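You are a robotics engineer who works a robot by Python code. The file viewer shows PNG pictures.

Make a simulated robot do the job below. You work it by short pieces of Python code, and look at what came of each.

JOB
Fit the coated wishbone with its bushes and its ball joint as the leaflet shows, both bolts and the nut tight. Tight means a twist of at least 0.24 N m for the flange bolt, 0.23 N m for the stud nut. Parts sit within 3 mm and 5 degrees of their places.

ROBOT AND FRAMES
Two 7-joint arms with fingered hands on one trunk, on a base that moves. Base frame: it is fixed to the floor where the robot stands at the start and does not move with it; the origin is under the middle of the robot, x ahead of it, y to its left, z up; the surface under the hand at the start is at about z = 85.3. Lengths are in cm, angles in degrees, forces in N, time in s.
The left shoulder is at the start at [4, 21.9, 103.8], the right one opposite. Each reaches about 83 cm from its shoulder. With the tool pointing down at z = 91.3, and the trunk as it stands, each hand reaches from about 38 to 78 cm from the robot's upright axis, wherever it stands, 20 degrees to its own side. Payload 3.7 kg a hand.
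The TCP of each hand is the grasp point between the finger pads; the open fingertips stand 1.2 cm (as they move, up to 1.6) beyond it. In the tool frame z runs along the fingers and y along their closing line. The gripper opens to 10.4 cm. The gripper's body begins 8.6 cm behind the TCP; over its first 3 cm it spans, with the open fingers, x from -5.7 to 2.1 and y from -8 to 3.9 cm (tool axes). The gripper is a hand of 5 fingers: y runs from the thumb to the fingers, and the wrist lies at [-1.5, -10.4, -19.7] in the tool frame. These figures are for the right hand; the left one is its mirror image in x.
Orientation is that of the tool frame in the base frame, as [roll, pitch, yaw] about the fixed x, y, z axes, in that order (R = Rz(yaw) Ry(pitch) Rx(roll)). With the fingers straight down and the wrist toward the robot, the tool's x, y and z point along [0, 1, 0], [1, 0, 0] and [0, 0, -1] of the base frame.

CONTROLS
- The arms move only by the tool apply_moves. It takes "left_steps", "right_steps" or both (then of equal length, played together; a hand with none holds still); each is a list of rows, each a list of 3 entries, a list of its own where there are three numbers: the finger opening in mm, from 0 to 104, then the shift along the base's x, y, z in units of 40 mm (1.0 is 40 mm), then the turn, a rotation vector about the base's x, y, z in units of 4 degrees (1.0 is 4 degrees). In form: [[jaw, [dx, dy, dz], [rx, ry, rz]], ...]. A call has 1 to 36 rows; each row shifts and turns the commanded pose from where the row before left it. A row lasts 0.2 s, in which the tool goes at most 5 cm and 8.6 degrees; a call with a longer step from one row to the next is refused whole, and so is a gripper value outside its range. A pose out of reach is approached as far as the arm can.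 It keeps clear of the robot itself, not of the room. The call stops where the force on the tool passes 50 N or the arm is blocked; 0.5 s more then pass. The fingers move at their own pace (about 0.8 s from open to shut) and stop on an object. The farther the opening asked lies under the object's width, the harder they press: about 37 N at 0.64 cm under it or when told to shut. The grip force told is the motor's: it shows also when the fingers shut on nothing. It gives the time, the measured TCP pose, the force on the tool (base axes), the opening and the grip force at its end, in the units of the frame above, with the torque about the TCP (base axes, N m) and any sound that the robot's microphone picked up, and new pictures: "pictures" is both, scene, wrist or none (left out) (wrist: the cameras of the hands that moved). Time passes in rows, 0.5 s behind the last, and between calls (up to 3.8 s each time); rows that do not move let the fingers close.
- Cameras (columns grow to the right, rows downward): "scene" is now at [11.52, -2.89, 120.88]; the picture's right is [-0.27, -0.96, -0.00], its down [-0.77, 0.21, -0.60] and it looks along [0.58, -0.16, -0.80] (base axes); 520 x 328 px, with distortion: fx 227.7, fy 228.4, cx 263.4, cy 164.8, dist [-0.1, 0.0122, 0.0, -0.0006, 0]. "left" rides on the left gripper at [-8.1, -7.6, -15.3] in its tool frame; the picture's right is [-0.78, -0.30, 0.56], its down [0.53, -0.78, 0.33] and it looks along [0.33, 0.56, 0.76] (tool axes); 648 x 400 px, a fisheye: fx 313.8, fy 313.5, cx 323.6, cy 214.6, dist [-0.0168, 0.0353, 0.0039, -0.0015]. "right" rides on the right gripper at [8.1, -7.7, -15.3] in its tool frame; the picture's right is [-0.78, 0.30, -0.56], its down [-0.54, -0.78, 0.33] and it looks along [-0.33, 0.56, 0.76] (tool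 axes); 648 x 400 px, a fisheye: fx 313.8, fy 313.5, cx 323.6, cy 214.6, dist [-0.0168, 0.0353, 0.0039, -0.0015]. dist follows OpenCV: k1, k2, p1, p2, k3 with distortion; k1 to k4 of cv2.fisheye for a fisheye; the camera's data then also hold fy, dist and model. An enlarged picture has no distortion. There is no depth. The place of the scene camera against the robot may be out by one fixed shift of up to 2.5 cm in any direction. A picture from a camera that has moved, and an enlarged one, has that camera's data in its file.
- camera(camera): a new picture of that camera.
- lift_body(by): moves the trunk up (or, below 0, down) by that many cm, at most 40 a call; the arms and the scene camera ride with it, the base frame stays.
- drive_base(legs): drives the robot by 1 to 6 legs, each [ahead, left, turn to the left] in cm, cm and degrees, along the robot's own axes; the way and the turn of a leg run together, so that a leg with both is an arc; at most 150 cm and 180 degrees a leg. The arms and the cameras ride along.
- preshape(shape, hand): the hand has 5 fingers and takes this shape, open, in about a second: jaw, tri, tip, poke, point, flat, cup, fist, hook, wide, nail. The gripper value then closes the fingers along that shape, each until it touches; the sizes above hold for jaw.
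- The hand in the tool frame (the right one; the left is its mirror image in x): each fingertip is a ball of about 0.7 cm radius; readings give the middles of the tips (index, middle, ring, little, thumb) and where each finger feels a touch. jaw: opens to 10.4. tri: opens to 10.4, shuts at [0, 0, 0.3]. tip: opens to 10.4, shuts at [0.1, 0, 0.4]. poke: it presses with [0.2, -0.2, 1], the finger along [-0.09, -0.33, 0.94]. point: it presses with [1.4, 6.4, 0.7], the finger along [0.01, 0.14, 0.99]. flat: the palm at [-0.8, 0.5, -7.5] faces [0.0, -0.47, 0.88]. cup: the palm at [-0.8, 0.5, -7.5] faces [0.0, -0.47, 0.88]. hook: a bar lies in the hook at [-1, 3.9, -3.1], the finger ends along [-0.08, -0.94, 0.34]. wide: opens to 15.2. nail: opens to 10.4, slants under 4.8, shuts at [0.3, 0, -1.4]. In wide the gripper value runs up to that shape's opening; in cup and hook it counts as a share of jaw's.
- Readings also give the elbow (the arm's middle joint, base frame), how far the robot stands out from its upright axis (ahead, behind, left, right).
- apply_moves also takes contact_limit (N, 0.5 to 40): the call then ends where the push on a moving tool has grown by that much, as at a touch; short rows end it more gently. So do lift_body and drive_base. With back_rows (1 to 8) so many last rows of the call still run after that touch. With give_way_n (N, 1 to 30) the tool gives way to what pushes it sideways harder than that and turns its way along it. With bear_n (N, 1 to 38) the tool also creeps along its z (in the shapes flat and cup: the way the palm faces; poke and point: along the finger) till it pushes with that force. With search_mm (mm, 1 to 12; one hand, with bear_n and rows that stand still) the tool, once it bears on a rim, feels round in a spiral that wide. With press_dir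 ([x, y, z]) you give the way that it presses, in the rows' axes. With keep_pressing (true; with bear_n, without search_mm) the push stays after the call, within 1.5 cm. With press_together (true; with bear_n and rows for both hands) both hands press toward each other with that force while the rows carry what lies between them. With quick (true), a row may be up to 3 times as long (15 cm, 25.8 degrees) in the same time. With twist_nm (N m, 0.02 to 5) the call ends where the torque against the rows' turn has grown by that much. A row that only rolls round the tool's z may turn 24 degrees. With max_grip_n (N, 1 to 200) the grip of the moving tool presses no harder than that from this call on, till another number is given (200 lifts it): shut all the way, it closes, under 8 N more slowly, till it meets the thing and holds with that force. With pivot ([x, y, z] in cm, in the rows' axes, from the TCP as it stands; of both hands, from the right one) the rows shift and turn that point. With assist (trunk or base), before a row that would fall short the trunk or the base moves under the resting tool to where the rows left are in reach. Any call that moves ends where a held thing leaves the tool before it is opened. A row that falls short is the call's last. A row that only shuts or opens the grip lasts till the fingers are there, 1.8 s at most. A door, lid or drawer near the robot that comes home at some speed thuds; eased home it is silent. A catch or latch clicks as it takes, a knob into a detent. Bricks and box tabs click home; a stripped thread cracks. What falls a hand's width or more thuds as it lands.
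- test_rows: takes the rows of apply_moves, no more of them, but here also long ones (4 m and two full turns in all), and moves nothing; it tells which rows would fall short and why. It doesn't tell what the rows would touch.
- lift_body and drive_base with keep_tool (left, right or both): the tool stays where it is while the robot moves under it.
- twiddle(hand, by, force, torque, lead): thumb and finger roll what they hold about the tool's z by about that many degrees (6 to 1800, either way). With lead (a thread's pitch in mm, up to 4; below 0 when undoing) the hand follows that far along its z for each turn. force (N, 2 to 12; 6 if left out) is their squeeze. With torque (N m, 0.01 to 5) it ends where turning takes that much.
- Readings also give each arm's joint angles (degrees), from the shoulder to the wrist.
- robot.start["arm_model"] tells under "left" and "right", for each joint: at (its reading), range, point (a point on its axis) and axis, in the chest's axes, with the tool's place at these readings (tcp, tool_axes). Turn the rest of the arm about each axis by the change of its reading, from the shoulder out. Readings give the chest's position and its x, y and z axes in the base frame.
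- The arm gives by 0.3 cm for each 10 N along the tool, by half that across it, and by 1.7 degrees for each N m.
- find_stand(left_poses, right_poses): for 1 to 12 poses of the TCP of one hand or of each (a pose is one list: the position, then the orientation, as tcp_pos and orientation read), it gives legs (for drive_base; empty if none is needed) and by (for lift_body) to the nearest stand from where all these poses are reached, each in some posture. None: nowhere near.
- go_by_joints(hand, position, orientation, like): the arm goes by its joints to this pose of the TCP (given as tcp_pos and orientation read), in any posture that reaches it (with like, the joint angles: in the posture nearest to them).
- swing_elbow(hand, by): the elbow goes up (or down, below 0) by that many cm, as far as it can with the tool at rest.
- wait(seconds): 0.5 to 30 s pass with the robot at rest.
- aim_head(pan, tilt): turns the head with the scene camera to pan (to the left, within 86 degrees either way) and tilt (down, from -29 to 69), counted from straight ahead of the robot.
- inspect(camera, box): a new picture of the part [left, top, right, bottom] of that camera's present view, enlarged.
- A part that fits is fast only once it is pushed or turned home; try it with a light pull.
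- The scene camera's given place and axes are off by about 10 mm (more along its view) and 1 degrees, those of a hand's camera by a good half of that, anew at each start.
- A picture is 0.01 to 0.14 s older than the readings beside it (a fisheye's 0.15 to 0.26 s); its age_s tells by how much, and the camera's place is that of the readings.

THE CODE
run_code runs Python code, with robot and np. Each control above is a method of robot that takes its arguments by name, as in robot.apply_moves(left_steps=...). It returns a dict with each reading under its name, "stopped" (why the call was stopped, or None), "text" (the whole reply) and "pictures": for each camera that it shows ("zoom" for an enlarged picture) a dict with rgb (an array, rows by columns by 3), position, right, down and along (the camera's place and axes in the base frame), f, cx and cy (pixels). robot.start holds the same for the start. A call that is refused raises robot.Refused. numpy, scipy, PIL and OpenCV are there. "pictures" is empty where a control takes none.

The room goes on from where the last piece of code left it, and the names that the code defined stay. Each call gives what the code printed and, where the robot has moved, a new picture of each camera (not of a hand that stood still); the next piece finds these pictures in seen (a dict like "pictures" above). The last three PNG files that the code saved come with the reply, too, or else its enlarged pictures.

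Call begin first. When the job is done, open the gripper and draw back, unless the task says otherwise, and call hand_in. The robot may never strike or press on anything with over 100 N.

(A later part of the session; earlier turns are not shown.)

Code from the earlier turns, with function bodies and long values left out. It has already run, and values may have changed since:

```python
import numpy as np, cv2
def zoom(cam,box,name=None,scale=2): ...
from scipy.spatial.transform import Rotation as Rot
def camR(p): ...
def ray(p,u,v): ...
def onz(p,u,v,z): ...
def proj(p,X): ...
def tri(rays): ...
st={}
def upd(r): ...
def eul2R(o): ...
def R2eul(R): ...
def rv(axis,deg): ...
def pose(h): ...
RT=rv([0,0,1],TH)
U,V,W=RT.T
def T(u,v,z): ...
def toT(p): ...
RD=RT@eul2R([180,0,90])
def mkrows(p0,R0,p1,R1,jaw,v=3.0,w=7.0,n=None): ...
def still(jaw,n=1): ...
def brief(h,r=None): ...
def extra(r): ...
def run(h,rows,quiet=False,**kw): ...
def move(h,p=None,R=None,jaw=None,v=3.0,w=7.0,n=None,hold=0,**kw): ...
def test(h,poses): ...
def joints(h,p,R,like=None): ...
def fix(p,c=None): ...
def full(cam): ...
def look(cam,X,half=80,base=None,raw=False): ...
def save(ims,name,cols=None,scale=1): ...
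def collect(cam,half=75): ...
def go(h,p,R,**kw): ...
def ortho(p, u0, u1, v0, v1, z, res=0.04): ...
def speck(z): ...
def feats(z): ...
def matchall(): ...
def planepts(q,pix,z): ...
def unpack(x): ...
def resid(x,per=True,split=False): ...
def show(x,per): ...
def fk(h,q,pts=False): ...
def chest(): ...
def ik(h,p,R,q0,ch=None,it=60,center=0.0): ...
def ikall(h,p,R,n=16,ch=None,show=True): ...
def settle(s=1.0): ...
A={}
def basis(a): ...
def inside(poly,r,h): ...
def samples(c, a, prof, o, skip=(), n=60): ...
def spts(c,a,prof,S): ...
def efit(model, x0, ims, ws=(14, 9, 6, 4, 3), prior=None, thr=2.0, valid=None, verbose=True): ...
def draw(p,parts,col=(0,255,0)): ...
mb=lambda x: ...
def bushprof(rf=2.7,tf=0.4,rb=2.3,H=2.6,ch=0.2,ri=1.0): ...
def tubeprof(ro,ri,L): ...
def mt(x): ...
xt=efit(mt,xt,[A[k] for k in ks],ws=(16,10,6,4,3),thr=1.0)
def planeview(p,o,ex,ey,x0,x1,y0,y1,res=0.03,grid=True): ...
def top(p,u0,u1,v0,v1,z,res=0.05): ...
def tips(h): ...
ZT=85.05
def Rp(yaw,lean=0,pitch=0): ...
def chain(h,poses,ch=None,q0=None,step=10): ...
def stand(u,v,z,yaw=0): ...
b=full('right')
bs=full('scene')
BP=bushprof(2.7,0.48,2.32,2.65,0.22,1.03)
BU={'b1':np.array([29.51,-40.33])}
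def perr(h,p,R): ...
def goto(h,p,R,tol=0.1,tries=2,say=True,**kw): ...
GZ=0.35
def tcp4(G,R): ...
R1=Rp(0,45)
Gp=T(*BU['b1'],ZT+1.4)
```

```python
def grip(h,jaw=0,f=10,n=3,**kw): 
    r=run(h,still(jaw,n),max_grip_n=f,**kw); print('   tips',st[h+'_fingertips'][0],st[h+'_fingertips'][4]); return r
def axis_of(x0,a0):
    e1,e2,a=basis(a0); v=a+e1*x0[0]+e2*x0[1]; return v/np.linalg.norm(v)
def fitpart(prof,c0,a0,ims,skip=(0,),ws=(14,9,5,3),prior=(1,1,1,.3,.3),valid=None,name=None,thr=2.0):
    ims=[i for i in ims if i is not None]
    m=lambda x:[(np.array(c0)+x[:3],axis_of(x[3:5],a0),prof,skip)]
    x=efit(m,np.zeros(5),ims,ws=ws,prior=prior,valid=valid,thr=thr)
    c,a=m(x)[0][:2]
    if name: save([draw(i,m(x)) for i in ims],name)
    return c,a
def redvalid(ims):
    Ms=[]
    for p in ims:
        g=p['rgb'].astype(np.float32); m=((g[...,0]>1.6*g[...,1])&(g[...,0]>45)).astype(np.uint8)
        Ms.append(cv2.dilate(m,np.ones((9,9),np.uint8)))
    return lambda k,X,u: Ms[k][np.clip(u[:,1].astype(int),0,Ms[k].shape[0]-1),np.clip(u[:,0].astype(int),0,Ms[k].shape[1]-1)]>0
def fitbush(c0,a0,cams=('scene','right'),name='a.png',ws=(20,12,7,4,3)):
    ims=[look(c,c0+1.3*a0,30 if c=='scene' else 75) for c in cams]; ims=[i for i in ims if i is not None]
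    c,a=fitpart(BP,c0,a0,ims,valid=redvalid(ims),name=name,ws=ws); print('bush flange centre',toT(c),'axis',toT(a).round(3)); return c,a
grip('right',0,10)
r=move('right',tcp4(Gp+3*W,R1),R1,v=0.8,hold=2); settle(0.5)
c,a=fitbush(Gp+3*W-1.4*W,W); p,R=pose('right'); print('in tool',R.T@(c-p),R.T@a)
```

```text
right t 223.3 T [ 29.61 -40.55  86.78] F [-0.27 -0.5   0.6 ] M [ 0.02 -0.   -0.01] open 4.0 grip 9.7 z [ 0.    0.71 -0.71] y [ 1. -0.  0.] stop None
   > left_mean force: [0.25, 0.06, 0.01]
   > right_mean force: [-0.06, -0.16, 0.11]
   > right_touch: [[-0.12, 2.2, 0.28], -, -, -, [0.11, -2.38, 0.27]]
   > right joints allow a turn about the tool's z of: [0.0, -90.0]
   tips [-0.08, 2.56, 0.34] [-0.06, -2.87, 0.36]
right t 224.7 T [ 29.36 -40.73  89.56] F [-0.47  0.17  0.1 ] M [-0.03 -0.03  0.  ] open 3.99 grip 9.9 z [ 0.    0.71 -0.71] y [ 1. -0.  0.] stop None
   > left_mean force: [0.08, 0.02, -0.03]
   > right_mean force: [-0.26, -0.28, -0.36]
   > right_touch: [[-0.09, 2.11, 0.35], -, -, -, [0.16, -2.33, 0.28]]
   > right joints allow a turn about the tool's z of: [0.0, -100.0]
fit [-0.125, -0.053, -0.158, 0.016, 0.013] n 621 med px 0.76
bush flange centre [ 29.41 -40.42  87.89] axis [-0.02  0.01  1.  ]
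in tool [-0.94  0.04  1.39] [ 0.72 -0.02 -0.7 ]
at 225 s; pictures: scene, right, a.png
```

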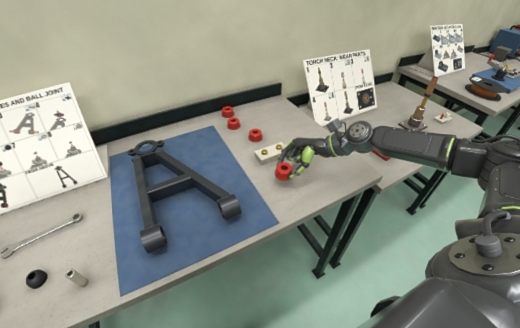

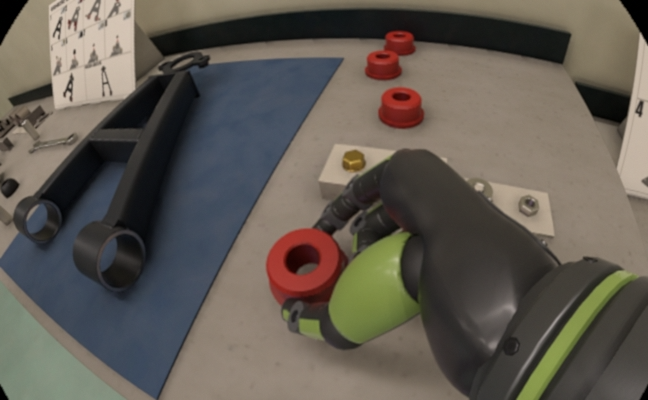

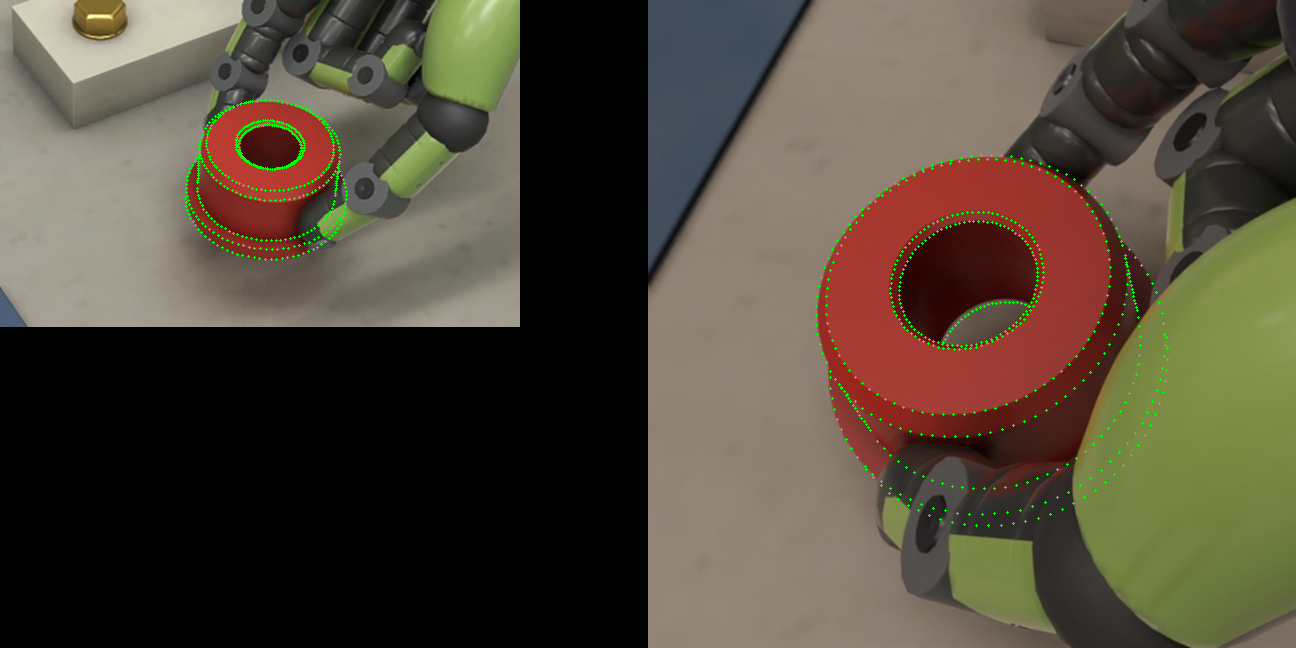

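```python
HELD={}
def sethold(h,c,a): p,R=pose(h); HELD[h]=(R.T@(c-p),R.T@a)
def held(h): p,R=pose(h); return p+R@HELD[h][0],R@HELD[h][1]
def align(a,b):
    a=a/np.linalg.norm(a); b=b/np.linalg.norm(b); x=np.cross(a,b); s=np.linalg.norm(x)
    return np.eye(3) if s<1e-9 else Rot.from_rotvec(x/s*np.arctan2(s,a@b)).as_matrix()
def place(h,c,a,Rnear):
    ct,at=HELD[h]; R=align(Rnear@at,np.array(a))@Rnear; return np.array(c)-R@ct,R
sethold('right',c,a)
Y2=45
aL=rv(W,Y2)@rv(U,-10)@V; print(toT(aL))
cL=T(29.5,-40.3,ZT+2.74)
pL,RL=place('right',cL,aL,Rp(Y2,-55))
goto('right',pose('right')[0]+5*W,R1,tries=0)
test('right',[(pL+8*W,Rp(20,-5)),(pL+8*W,RL),(pL,RL)])
goto('right',pL+8*W,Rp(20,-5),tries=0)
goto('right',pL+8*W,RL,tries=0)
goto('right',pL+1.5*W,RL); settle(0.5)
c,a=fitbush(*held('right')); print(toT(st['right_elbow']))
```

```text
[-0.7   0.7  -0.17]
right at [ 29.39 -40.79  94.74] err 0.21 cm 0.2 deg [ 48.  82. -60.  96. 127. -35.   3.] F [ 0.44 -0.07 -0.7 ] 
every row is in reach
right fingertips at the last pose, as now bent (base frame): [[18.2, -44.6, 87.5], [13.5, -41.9, 91.9], [13.6, -42.3, 93.6], [13.6, -42.7, 94.8], [13.2, -47.1, 87.5]]
right at [ 28.52 -39.1   95.77] err 0.23 cm 0.2 deg [ 64.  74. -64. 116.  66. -61.  23.] F [-0.26 -0.18 -0.3 ] 
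right at [ 28.13 -38.93  95.84] err 0.26 cm 0.4 deg [ 54.  74. -73. 135.   9. -65.  16.] F [0.6  0.08 0.4 ] 
right at [ 28.34 -39.03  90.27] err 0.94 cm 0.3 deg [ 50.  72. -79. 130.  -2. -61.  23.] F [ 0.36 -0.83  0.8 ] stopped in row 4 (right hand): the held thing left the tool; the commanded pose is now the measured one
   > right joints allow a turn about the tool's z of: [200.0, -220.0]
   > stopped in row 4 (right hand): the held thing left the tool; the commanded pose is now the measured one
Traceback (most recent call last):
  File "code36", line 19, in <module>
    goto('right',pL+1.5*W,RL); settle(0.5)
    ~~~~^^^^^^^^^^^^^^^^^^^^^
  File "code33", line 14, in goto
    if r['stopped'] or e>1.0 or a>4: extra(r); raise RuntimeError('move did not arrive')
                                               ^^^^^^^^^^^^^^^^^^^^^^^^^^^^^^^^^^^^^^^^^
RuntimeError: move did not arrive
at 232 s; pictures: scene, right
```

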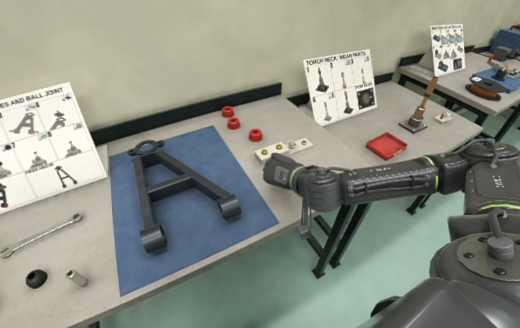

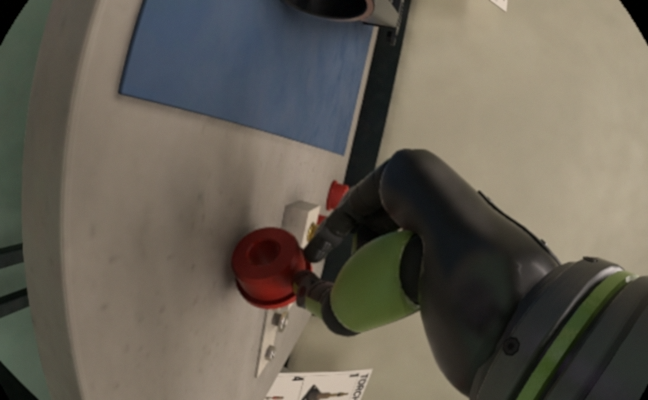

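```python
r=settle(0.5); print(r['text'])
z=look('right',T(29.5,-40.3,87.5),80); save([z],'a.png')
print(toT(z['position']))
```

```text
time_s: 232.6
left_tcp_pos: [29.72, 11.94, 118.06]
left_orientation: [179.9, -0.1, 73.1]
left_ft_force: [0.5, 0.5, 0.4]
left_mean force: [-0.33, 0.02, 0.44]
left_ft_torque: [0.02, -0.01, -0.01]
left_opening: 10.39
left_grip_force: 0.1
left_shape: tip
left_fingertips: [[-0.01, 5.79, 0.12], [0.87, -0.41, -4.6], [2.51, -0.75, -5.44], [3.58, -0.8, -6.11], [-0.08, -5.92, 0.23]]
left_joint angles: [117.6, 65.3, -81.4, 114.4, 86.3, -91.5, 48.5]
left_elbow: [10.31, 40.68, 124.57]
right_tcp_pos: [15.68, -45.47, 90.42]
right_orientation: [179.6, 54.5, 116.9]
right_ft_force: [0.4, 0.1, 1.0]
right_mean force: [-0.25, 0.39, 0.61]
right_ft_torque: [0.0, -0.01, -0.02]
right_opening: 0.01
right_grip_force: 4.6
right_shape: tip
right_fingertips: [[0.29, 0.45, 0.45], [-0.96, -0.39, -4.65], [-2.41, -0.71, -5.6], [-3.68, -0.95, -6.13], [-0.06, -0.83, 0.29]]
right_touch: [-, -, -, -, [0.19, -0.59, 0.84]]
right_joint angles: [50.3, 71.9, -78.9, 130.4, -2.2, -60.9, 22.7]
right_elbow: [-22.27, -55.49, 110.39]
trunk travel left (down, up): [-41.4, 5.8]
robot x, y, heading: [-20.4, -2.16, -16.6]
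stands out: [50.8, 33.6, 56.8, 58.2]
chest position: [-20.43, -2.11, 117.37]
chest axes: [[0.9581, -0.2866, -0.001], [0.2866, 0.9581, -0.0001], [0.001, -0.0002, 1.0]]
head pan, tilt: [-29.9, 42.0]
[ 10.54 -32.21  93.32]
at 233 s; pictures: scene, right, a.png
```

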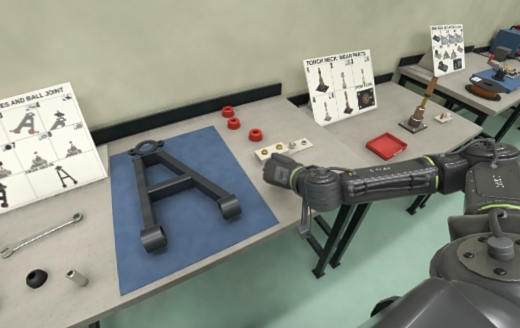

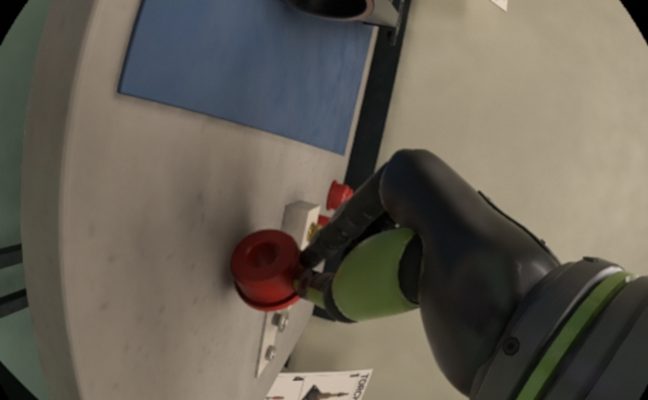

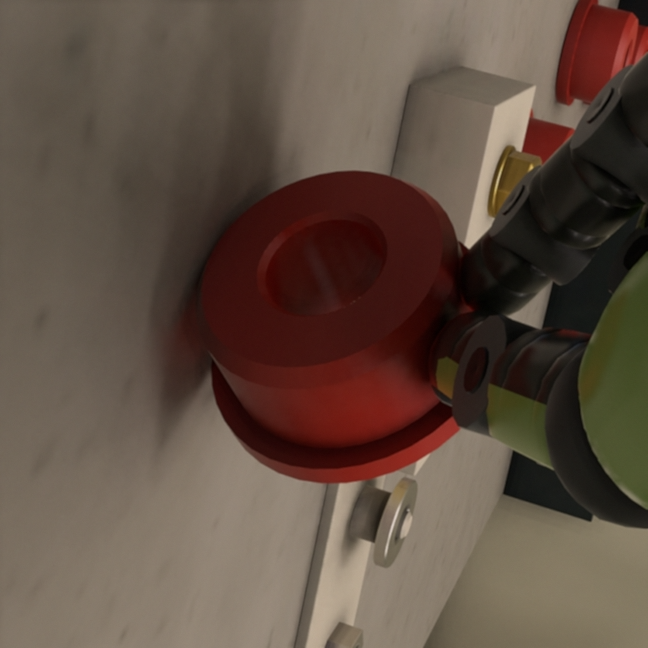

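```python
p,R=pose('right')
r=move('right',p+3*W,R,jaw=0,v=0.6,hold=2)
settle(1.0)
z1=look('right',T(29.5,-40.3,87.5),80)
r=run('right',still(70,2))
goto('right',T(29,-39.5,97),Rp(45,-20),tries=0); settle(1)
c,a=fitbush(cL,aL,ws=(30,20,12,7,4,3))
save([z1],'b.png')
```

```text
right t 234.2 T [ 28.4  -38.99  93.41] F [0.16 0.15 0.4 ] M [ 0.03 -0.02 -0.03] open 0.01 grip 10.5 z [ 0.57 -0.58 -0.58] y [0.72 0.7  0.  ] stop None
   > left_mean force: [0.4, -0.2, 0.3]
   > right_mean force: [-0.04, 0.43, 0.02]
   > right joints allow a turn about the tool's z of: [190.0, -220.0]
right t 236.6 T [ 28.4  -38.98  93.41] F [-0.05  0.51  0.6 ] M [-0.01 -0.01 -0.02] open 7.19 grip 0.1 z [ 0.57 -0.58 -0.58] y [0.71 0.7  0.01] stop None
   > left_mean force: [0.05, 0.3, 0.08]
   > right_mean force: [0.0, 0.32, 0.07]
   > right joints allow a turn about the tool's z of: [190.0, -220.0]
right at [ 28.79 -39.47  97.2 ] err 0.29 cm 0.4 deg [ 68.  77. -68. 118.  70. -54.  -7.] F [-0.69  0.21  0.2 ] 
fit [-0.601, -0.252, 0.872, 0.044, -0.086] n 432 med px 1.04
bush flange centre [ 29.   -40.72  88.66] axis [-0.63  0.74 -0.22]
at 239 s; pictures: scene, right, a.png, b.png
```

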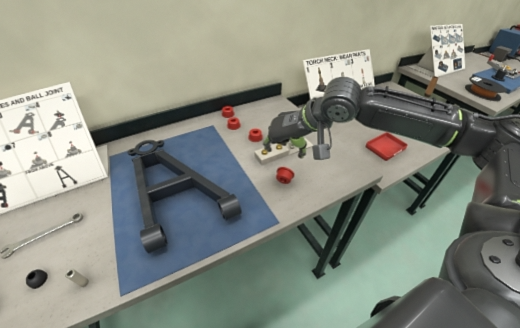

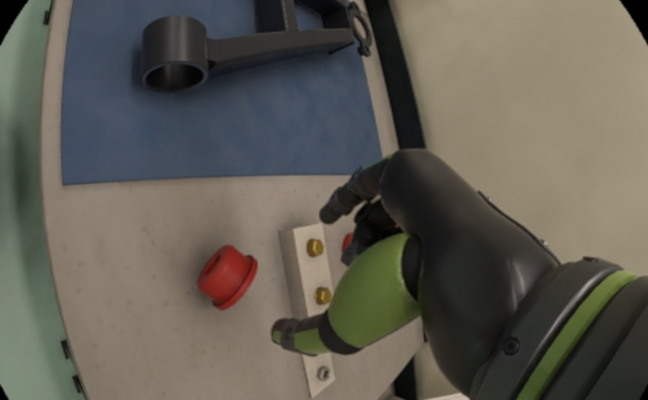

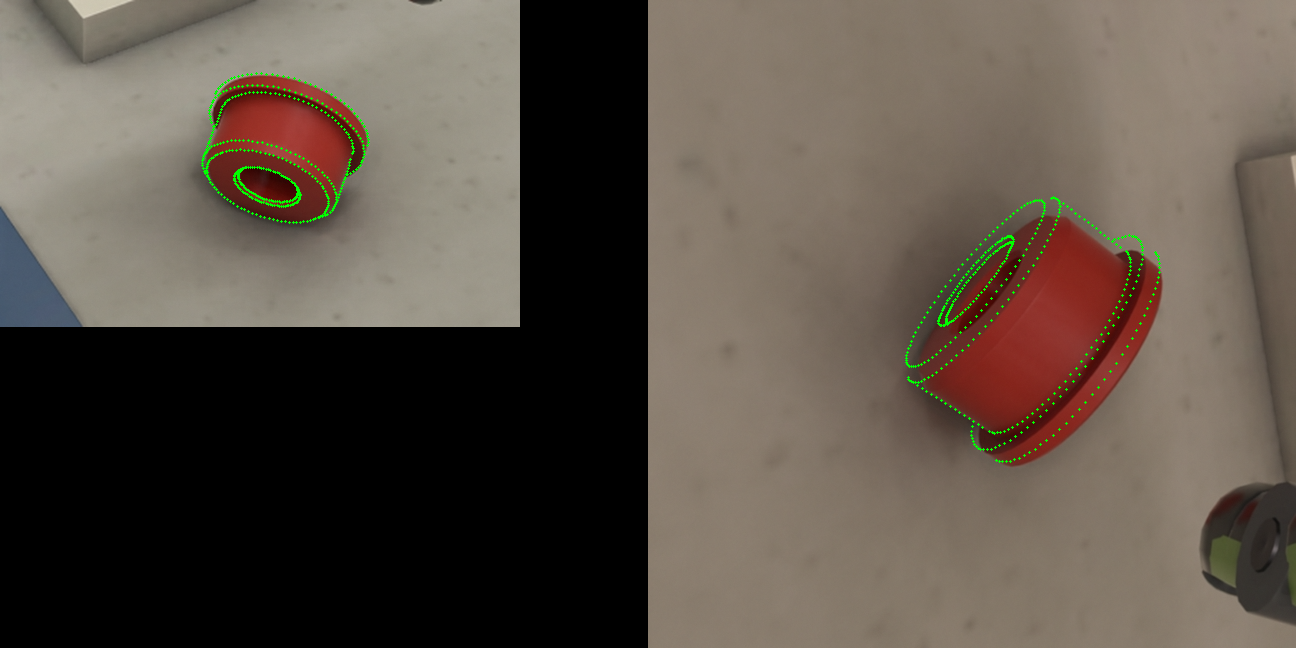

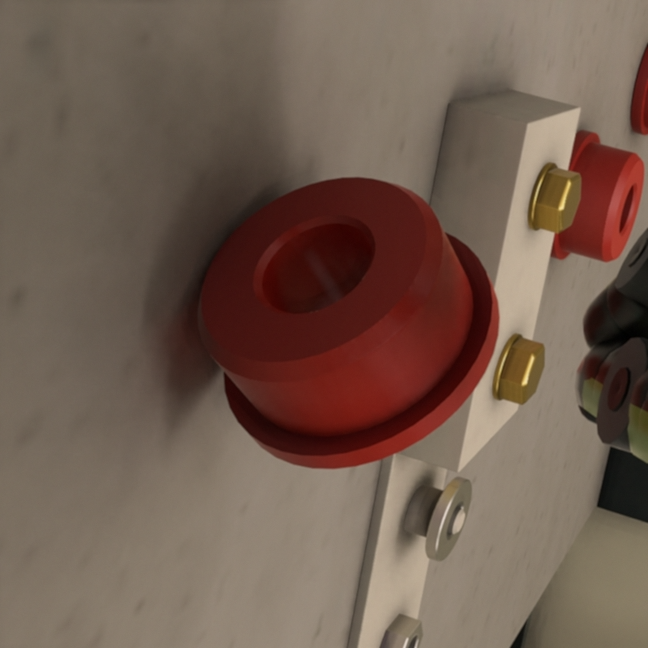

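```python
from scipy.optimize import minimize
def redmask(p):
    g=p['rgb'].astype(np.float32); return ((g[...,0]>1.7*g[...,1])&(g[...,0]>35)).astype(np.uint8)
def handmask(p):
    g=p['rgb'].astype(np.float32); m=((g.max(2)<75)&(redmask(p)==0))|((g[...,1]>1.35*g[...,2])&(g[...,1]>g[...,0])); return m.astype(np.uint8)
CIRC=np.linspace(0,2*np.pi,48,endpoint=False)
def silh(p,c,a,bands,s=0.5):
    e1,e2,a=basis(a); m=np.zeros((int(p['rgb'].shape[0]*s),int(p['rgb'].shape[1]*s)),np.uint8)
    for b in bands:
        X=np.concatenate([c+a*h+r*(np.outer(np.cos(CIRC),e1)+np.outer(np.sin(CIRC),e2)) for r,h in b])
        cv2.fillConvexPoly(m,cv2.convexHull(np.round(((proj(p,X)+.5)*s-.5)*16).astype(np.int32)),255,cv2.LINE_AA,4)
    return m.astype(np.float32)/255
BB=[[(2.7,0),(2.7,.48)],[(2.32,.48),(2.32,2.43),(2.1,2.65)]]
def coarse(ims,c0,a0,sig=(1.5,0.3)):
    Ms=[]
    for p in ims:
        m=redmask(p); n,lab,stt,cen=cv2.connectedComponentsWithStats(cv2.dilate(m,np.ones((5,5),np.uint8)))
        s0=cv2.resize(silh(p,c0,a0,BB),m.shape[::-1])>0.5
        keep=[k for k in range(1,n) if (s0&(lab==k)).sum()>0.15*stt[k,4]]; mm=m*np.isin(lab,keep)
        sz=silh(p,c0,a0,BB).shape[::-1]
        Ms.append((cv2.resize(mm.astype(np.float32),sz,interpolation=cv2.INTER_AREA),cv2.resize(np.maximum(handmask(p),m-mm).astype(np.float32),sz,interpolation=cv2.INTER_AREA)))
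    def f(x):
        c=c0+x[:3]; a=axis_of(x[3:]*0.3,a0); e=0
        for p,(m,hm) in zip(ims,Ms):
            s=silh(p,c,a,BB); e+=((m*(1-s)).sum()+(s*(1-m)*(1-0.9*hm)).sum())/max(m.sum(),500)
        return e+0.01*((x[:3]**2).sum()/sig[0]**2+((x[3:]*.3)**2).sum()/sig[1]**2)
    x=np.zeros(5)
    for st0 in(0.5,0.2): x=minimize(f,x,method='Nelder-Mead',options=dict(initial_simplex=np.r_[[x],x+np.eye(5)*st0],xatol=0.005,fatol=1e-4,maxfev=500)).x
    return c0+x[:3],axis_of(x[3:]*0.3,a0)
def fitbush(c0,a0,cams=('scene','right'),name='a.png',ws=(7,4,3)):
    ims=[look(c,c0+1.3*a0,30 if c=='scene' else 80) for c in cams]; ims=[i for i in ims if i is not None]
    c0,a0=coarse(ims,np.array(c0),np.array(a0))
    c,a=fitpart(BP,c0,a0,ims,valid=redvalid(ims),name=name,ws=ws,thr=1.2); print('bush flange centre',toT(c),'axis',toT(a).round(3)); return c,a
c,a=fitbush(cL,aL)
```

```text
fit [-0.113, 0.101, 0.182, -0.003, -0.002] n 604 med px 0.91
bush flange centre [ 29.57 -41.16  87.9 ] axis [-0.62  0.75 -0.21]
at 239 s; pictures: a.png
```

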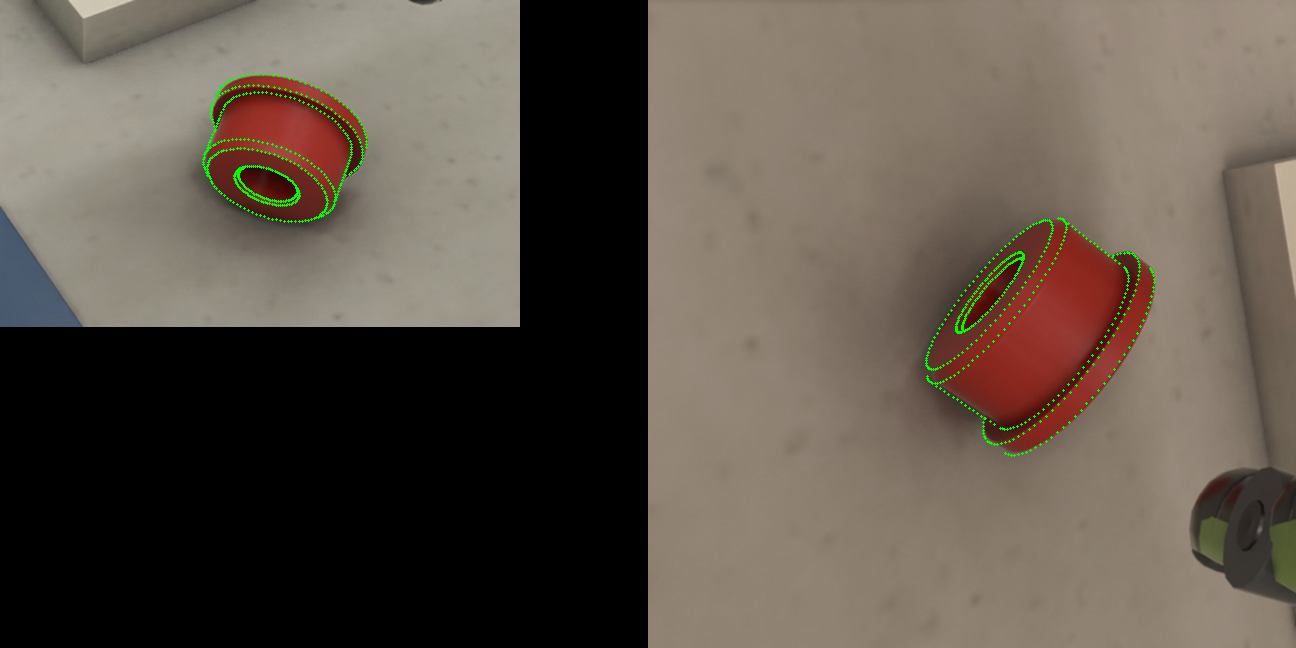

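```python
def frame_x(a,h='right'):
    # tool frame with +x (right) / -x (left) along a, y level, z downward
    x=np.array(a)*(1 if h=='right' else -1); y=np.cross(-W,x); y/=np.linalg.norm(y); return np.c_[x,y,np.cross(x,y)]
Rg=frame_x(a); print(toT(Rg[:,2]),toT(Rg[:,1]))
pg=c+1.2*a-0.15*Rg[:,2]
goto('right',pg-5*Rg[:,2],Rg,jaw=64); settle(0.6)
c,a=fitbush(c,a,name='b.png'); Rg=frame_x(a); pg=c+1.2*a-0.15*Rg[:,2]
r=move('right',pg,Rg,v=0.4,contact_limit=2.5,hold=1); settle(0.6)
p,R=pose('right'); print('err',R.T@(p-pg))
c,a=fitbush(c,a); print('in tool',R.T@(c-p),R.T@a)
```

```text
[ 0.13 -0.16 -0.98] [0.77 0.64 0.  ]
right at [ 28.07 -39.46  92.71] err 0.07 cm 0.6 deg [ 63.  77. -70. 115.  71. -49.  -2.] F [-0.27  0.54 -0.4 ] 
fit [-0.135, 0.114, 0.22, 0.005, -0.008] n 610 med px 0.54
bush flange centre [ 29.54 -41.18  87.89] axis [-0.62  0.75 -0.21]
right t 245.4 T [ 28.77 -40.28  87.68] F [0.58 0.49 2.  ] M [ 0.04 -0.01 -0.02] open 6.54 grip 0.1 z [ 0.13 -0.16 -0.98] y [ 0.77  0.64 -0.  ] stop None
   > right_touch: [-, [-1.01, 1.0, -2.24], -, -, -]
   > right joints allow a turn about the tool's z of: [150.0, -180.0]
err [-0.   -0.06  0.14]
fit [-0.025, 0.029, 0.068, -0.028, -0.001] n 565 med px 0.52
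bush flange centre [ 29.86 -41.09  87.64] axis [-0.64  0.74 -0.2 ]
in tool [-1.28  0.35  0.28] [ 1.   -0.03 -0.01]
at 246 s; pictures: scene, right, b.png, a.png
```

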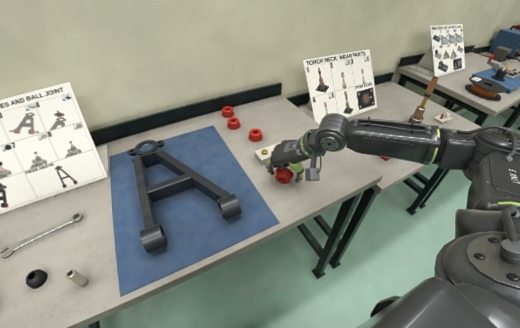

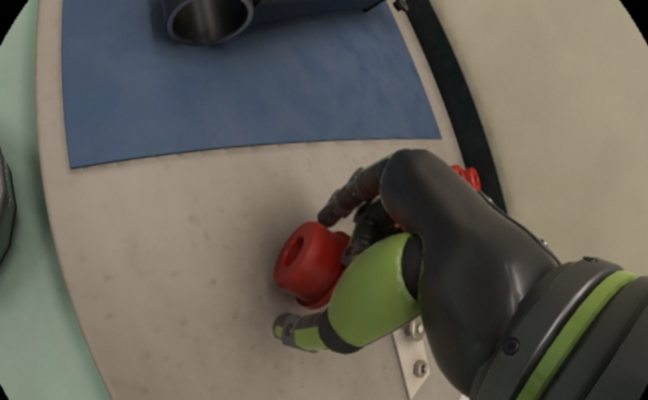

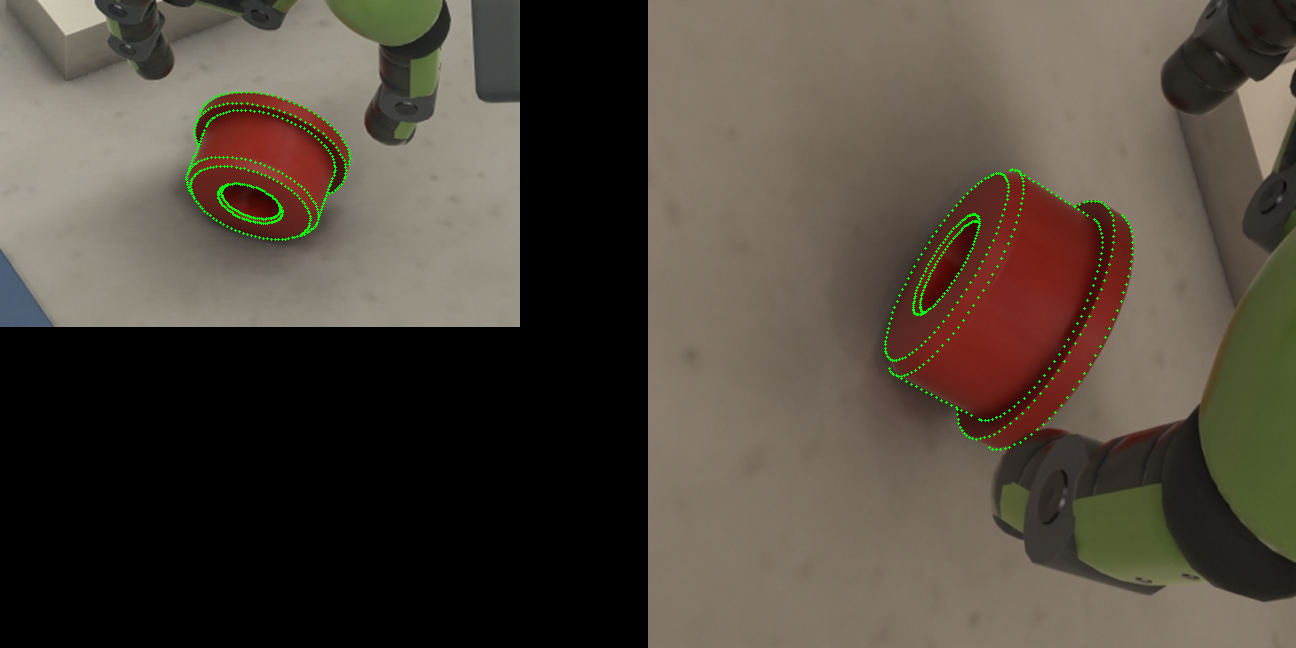

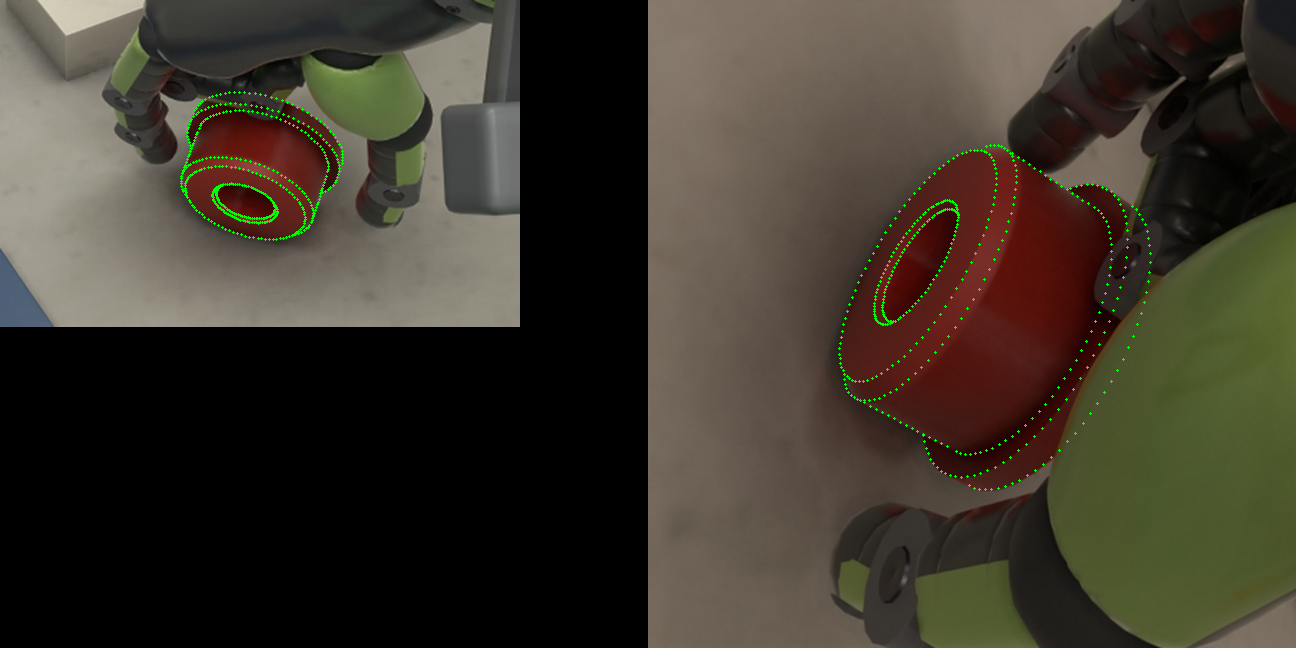

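```python
p,R=pose('right')
move('right',p+0.15*R[:,1]-0.05*R[:,0],R,hold=1,n=1)
grip('right',0,6)
sethold('right',c,a)
c,a=fitbush(c,a,name=None); sethold('right',c,a); print(HELD['right'])
r=move('right',pose('right')[0]+0.8*W,None,v=0.8,hold=1)
def inhand(h='right',name=None):
    c,a=held(h); im=look(h,c+1.3*a,80)
    c,a=fitpart(BP,c,a,[im],valid=redvalid([im]),name=name,ws=(10,6,4,3),thr=1.2); sethold(h,c,a); print('   t',st['time_s'],'in tool',HELD[h][0],HELD[h][1].round(3),'open',st[h+'_opening'],st[h+'_fingertips'][0],st[h+'_fingertips'][4])
for k in range(4):
    inhand(name='a.png'); settle(1.5)
```

```text
right t 246.4 T [ 28.94 -40.27  87.67] F [-0.31  0.32  1.1 ] M [ 0.   -0.04 -0.03] open 6.62 grip 0.1 z [ 0.13 -0.16 -0.98] y [ 0.77  0.64 -0.01] stop None
   > right_touch: [-, [-0.97, 0.9, -2.26], -, -, -]
   > right joints allow a turn about the tool's z of: [150.0, -180.0]
right t 248.9 T [ 28.97 -40.29  87.64] F [-1.11 -1.49  0.8 ] M [-0.02  0.    0.01] open 4.03 grip 5.7 z [ 0.13 -0.16 -0.98] y [ 0.77  0.64 -0.01] stop None
   > left_mean force: [0.03, -0.16, 0.0]
   > right_mean force: [0.04, 0.04, 0.74]
   > right_touch: [[0.08, 2.4, 0.42], -, -, -, [-0.05, -2.08, 0.31]]
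   > right joints allow a turn about the tool's z of: [150.0, -180.0]
   tips [0.0, 2.89, 0.39] [0.0, -2.67, 0.27]
fit [-0.046, 0.003, 0.029, -0.02, 0.008] n 420 med px 0.90
bush flange centre [ 29.7  -41.09  87.91] axis [-0.63  0.74 -0.23]
(array([-1.12,  0.05, -0.04]), array([ 1.  , -0.01,  0.03]))
right t 249.5 T [ 28.88 -40.17  88.58] F [ 0.1   0.03 -0.5 ] M [-0.04 -0.   -0.01] open 4.01 grip 5.7 z [ 0.13 -0.16 -0.98] y [ 0.77  0.64 -0.01] stop None
   > right_touch: [[-0.02, 2.43, 0.37], -, -, -, [0.15, -2.1, 0.3]]
   > right joints allow a turn about the tool's z of: [150.0, -180.0]
fit [-0.374, 0.212, 0.466, 0.034, 0.008] n 140 med px 1.07
   t 249.5 in tool [-0.88 -0.21 -0.57] [ 1.   -0.02  0.06] open 4.01 [0.0, 2.89, 0.39] [0.07, -2.71, 0.29]
fit [-0.194, 0.076, 0.032, -0.044, 0.003] n 162 med px 0.69
   t 251.0 in tool [-0.74 -0.36 -0.63] [ 1.   -0.02  0.01] open 4.01 [0.0, 2.89, 0.39] [0.07, -2.71, 0.29]
fit [0.194, -0.138, -0.319, -0.009, -0.001] n 173 med px 0.69
   t 252.5 in tool [-0.88 -0.23 -0.28] [ 1.   -0.02  0.01] open 4.01 [0.0, 2.89, 0.39] [0.07, -2.71, 0.29]
fit [0.442, -0.238, -0.642, -0.013, 0.015] n 232 med px 0.35
   t 254.0 in tool [-1.13  0.09  0.43] [ 1.   -0.03 -0.01] open 4.01 [0.0, 2.89, 0.39] [0.07, -2.71, 0.29]
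at 256 s; pictures: scene, right, a.png
```

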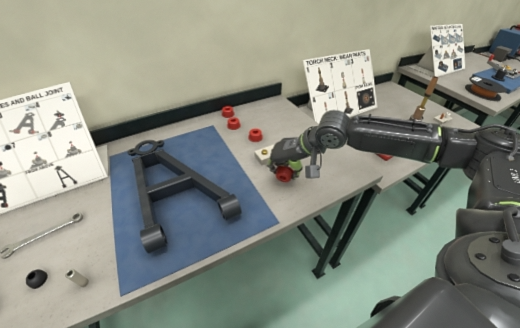

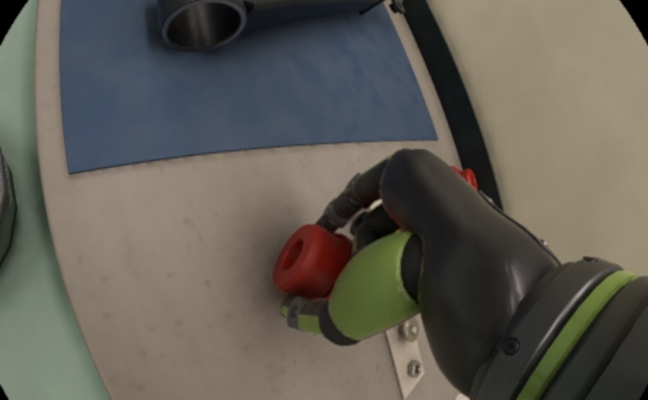

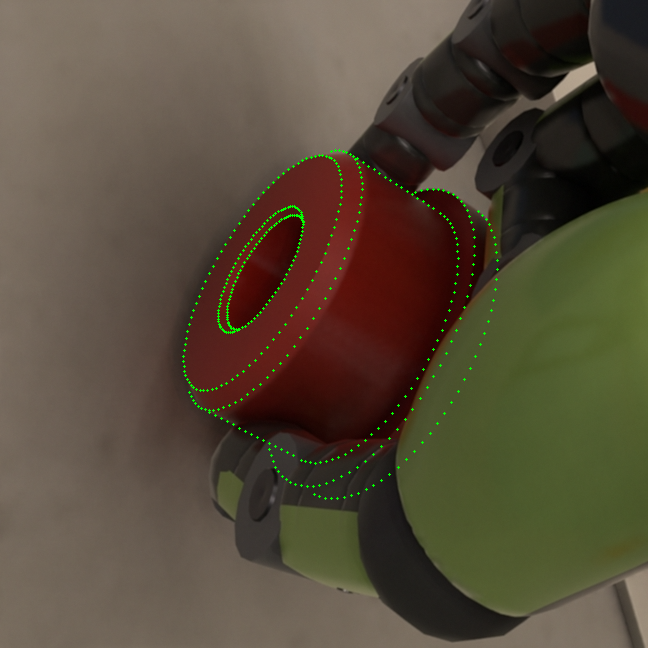

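```python
def gripview(h):
    box=[250,190,400,340] if h=='right' else [248,190,398,340]
    z=dict(robot.inspect(camera=h,box=box)['pictures']['zoom']); z['cam']=h; z['heading']=st['robot x, y, heading'][2]; return fix(z)
def cen(p):
    m=redmask(p); n,lab,s,ce=cv2.connectedComponentsWithStats(m); k=1+s[1:,4].argmax(); return ce[k],s[k,4]
g1=gripview('right'); settle(3); g2=gripview('right'); print(cen(g1),cen(g2),'px per cm',g1['f']/19)
c,a=fitbush(*held('right')); sethold('right',c,a); print(HELD['right'])
```

```text
(array([267.84, 299.75]), np.int32(70412)) (array([268.93, 300.73]), np.int32(71599)) px per cm 65.97894736842105
fit [0.076, -0.0, -0.031, -0.028, 0.016] n 482 med px 0.88
bush flange centre [ 29.68 -41.06  88.43] axis [-0.66  0.73 -0.17]
(array([-1.12,  0.06,  0.39]), array([ 1.  , -0.04, -0.03]))
at 259 s; pictures: scene, a.png
```

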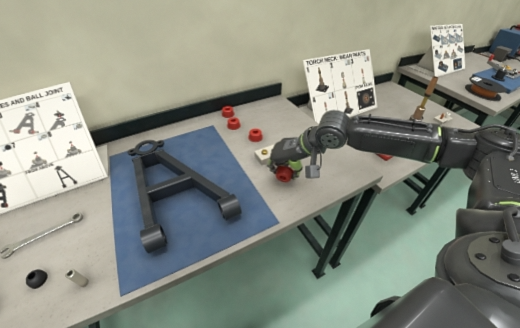

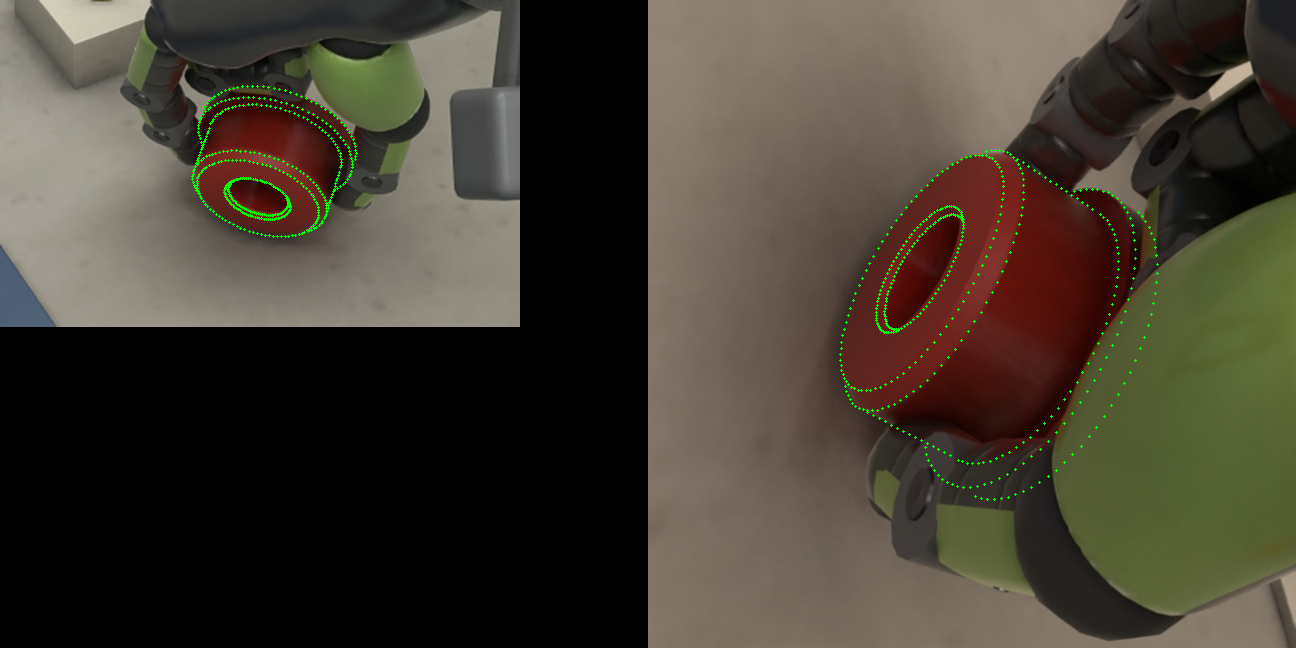

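```python
XT=xt.copy()
def tube(side):  # side +1 left tube, -1 right tube
    a=rv(W,XT[3])@V; return T(*XT[:3])+side*a*XT[4]/2,a
def carry(h,p,R,v=1.2,w=4,tol=0.1):
    o0=st[h+'_opening']; r=goto(h,p,R,v=v,w=w,tol=tol); 
    if abs(st[h+'_opening']-o0)>0.08: print('   opening changed',o0,st[h+'_opening'])
    return r
ct,at=tube(-1); mouth=ct-at*2.2
pI,RI=place('right',mouth-at*(2.65+1.5)+0.7*W,at,RD)
p,R=pose('right')
carry('right',p+0.5*W,R,tol=1)
carry('right',pI-6*at,RI,tol=1)
carry('right',pI,RI); settle(0.6)
upd(robot.aim_head(pan=-18,tilt=45)); settle(0.5)
c,a=fitbush(*held('right')); sethold('right',c,a); print(HELD['right'])
def fittube(side,cams=('scene','right'),name='b.png',extra_ims=()):
    ct,at=tube(side); ims=[look(cm,ct,30 if cm=='scene' else 80) for cm in cams]+list(extra_ims); ims=[i for i in ims if i is not None]
    reds=[cv2.dilate(redmask(i),np.ones((15,15),np.uint8)) for i in ims]
    val=lambda k,X,u: (reds[k][np.clip(u[:,1].astype(int),0,reds[k].shape[0]-1),np.clip(u[:,0].astype(int),0,reds[k].shape[1]-1)]==0)&~((np.abs((X-ct)@at)<1.3)&((X-ct)@U>1.2))
    c,a=fitpart(tubeprof(2.76,2.42,4.4),ct,at,ims,skip=(),ws=(12,7,4,3),valid=val,name=name,thr=1.0); print('tube',toT(c),toT(a).round(3)); return c,a
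ct2,at2=fittube(-1)
```

```text
right at [ 28.91 -40.25  88.84] err 0.25 cm 0.0 deg [ 59.  75. -71. 110.  69. -45.  -4.] F [-0.21  0.35 -0.1 ] 
right at [ 25.88 -32.76  89.46] err 0.20 cm 0.5 deg [ 54.  64. -67. 126.  38. -76.  66.] F [-1.43  0.92 -1.3 ] 
right at [ 25.95 -26.83  89.25] err 0.04 cm 0.2 deg [ 57.  53. -70. 126.  35. -85.  71.] F [ 1.01 -0.22 -0.8 ] 
fit [-0.094, 0.099, 0.193, 0.007, -0.006] n 256 med px 1.10
bush flange centre [ 25.95 -27.94  88.98] axis [ 0.15  0.98 -0.12]
(array([-1.09,  0.06,  0.29]), array([0.99, 0.11, 0.09]))
fit [0.022, 0.009, -0.036, 0.047, -0.021] n 339 med px 0.79
tube [ 26.03 -21.57  88.18] [ 0.04  1.   -0.05]
at 267 s; pictures: scene, right, a.png, b.png
```

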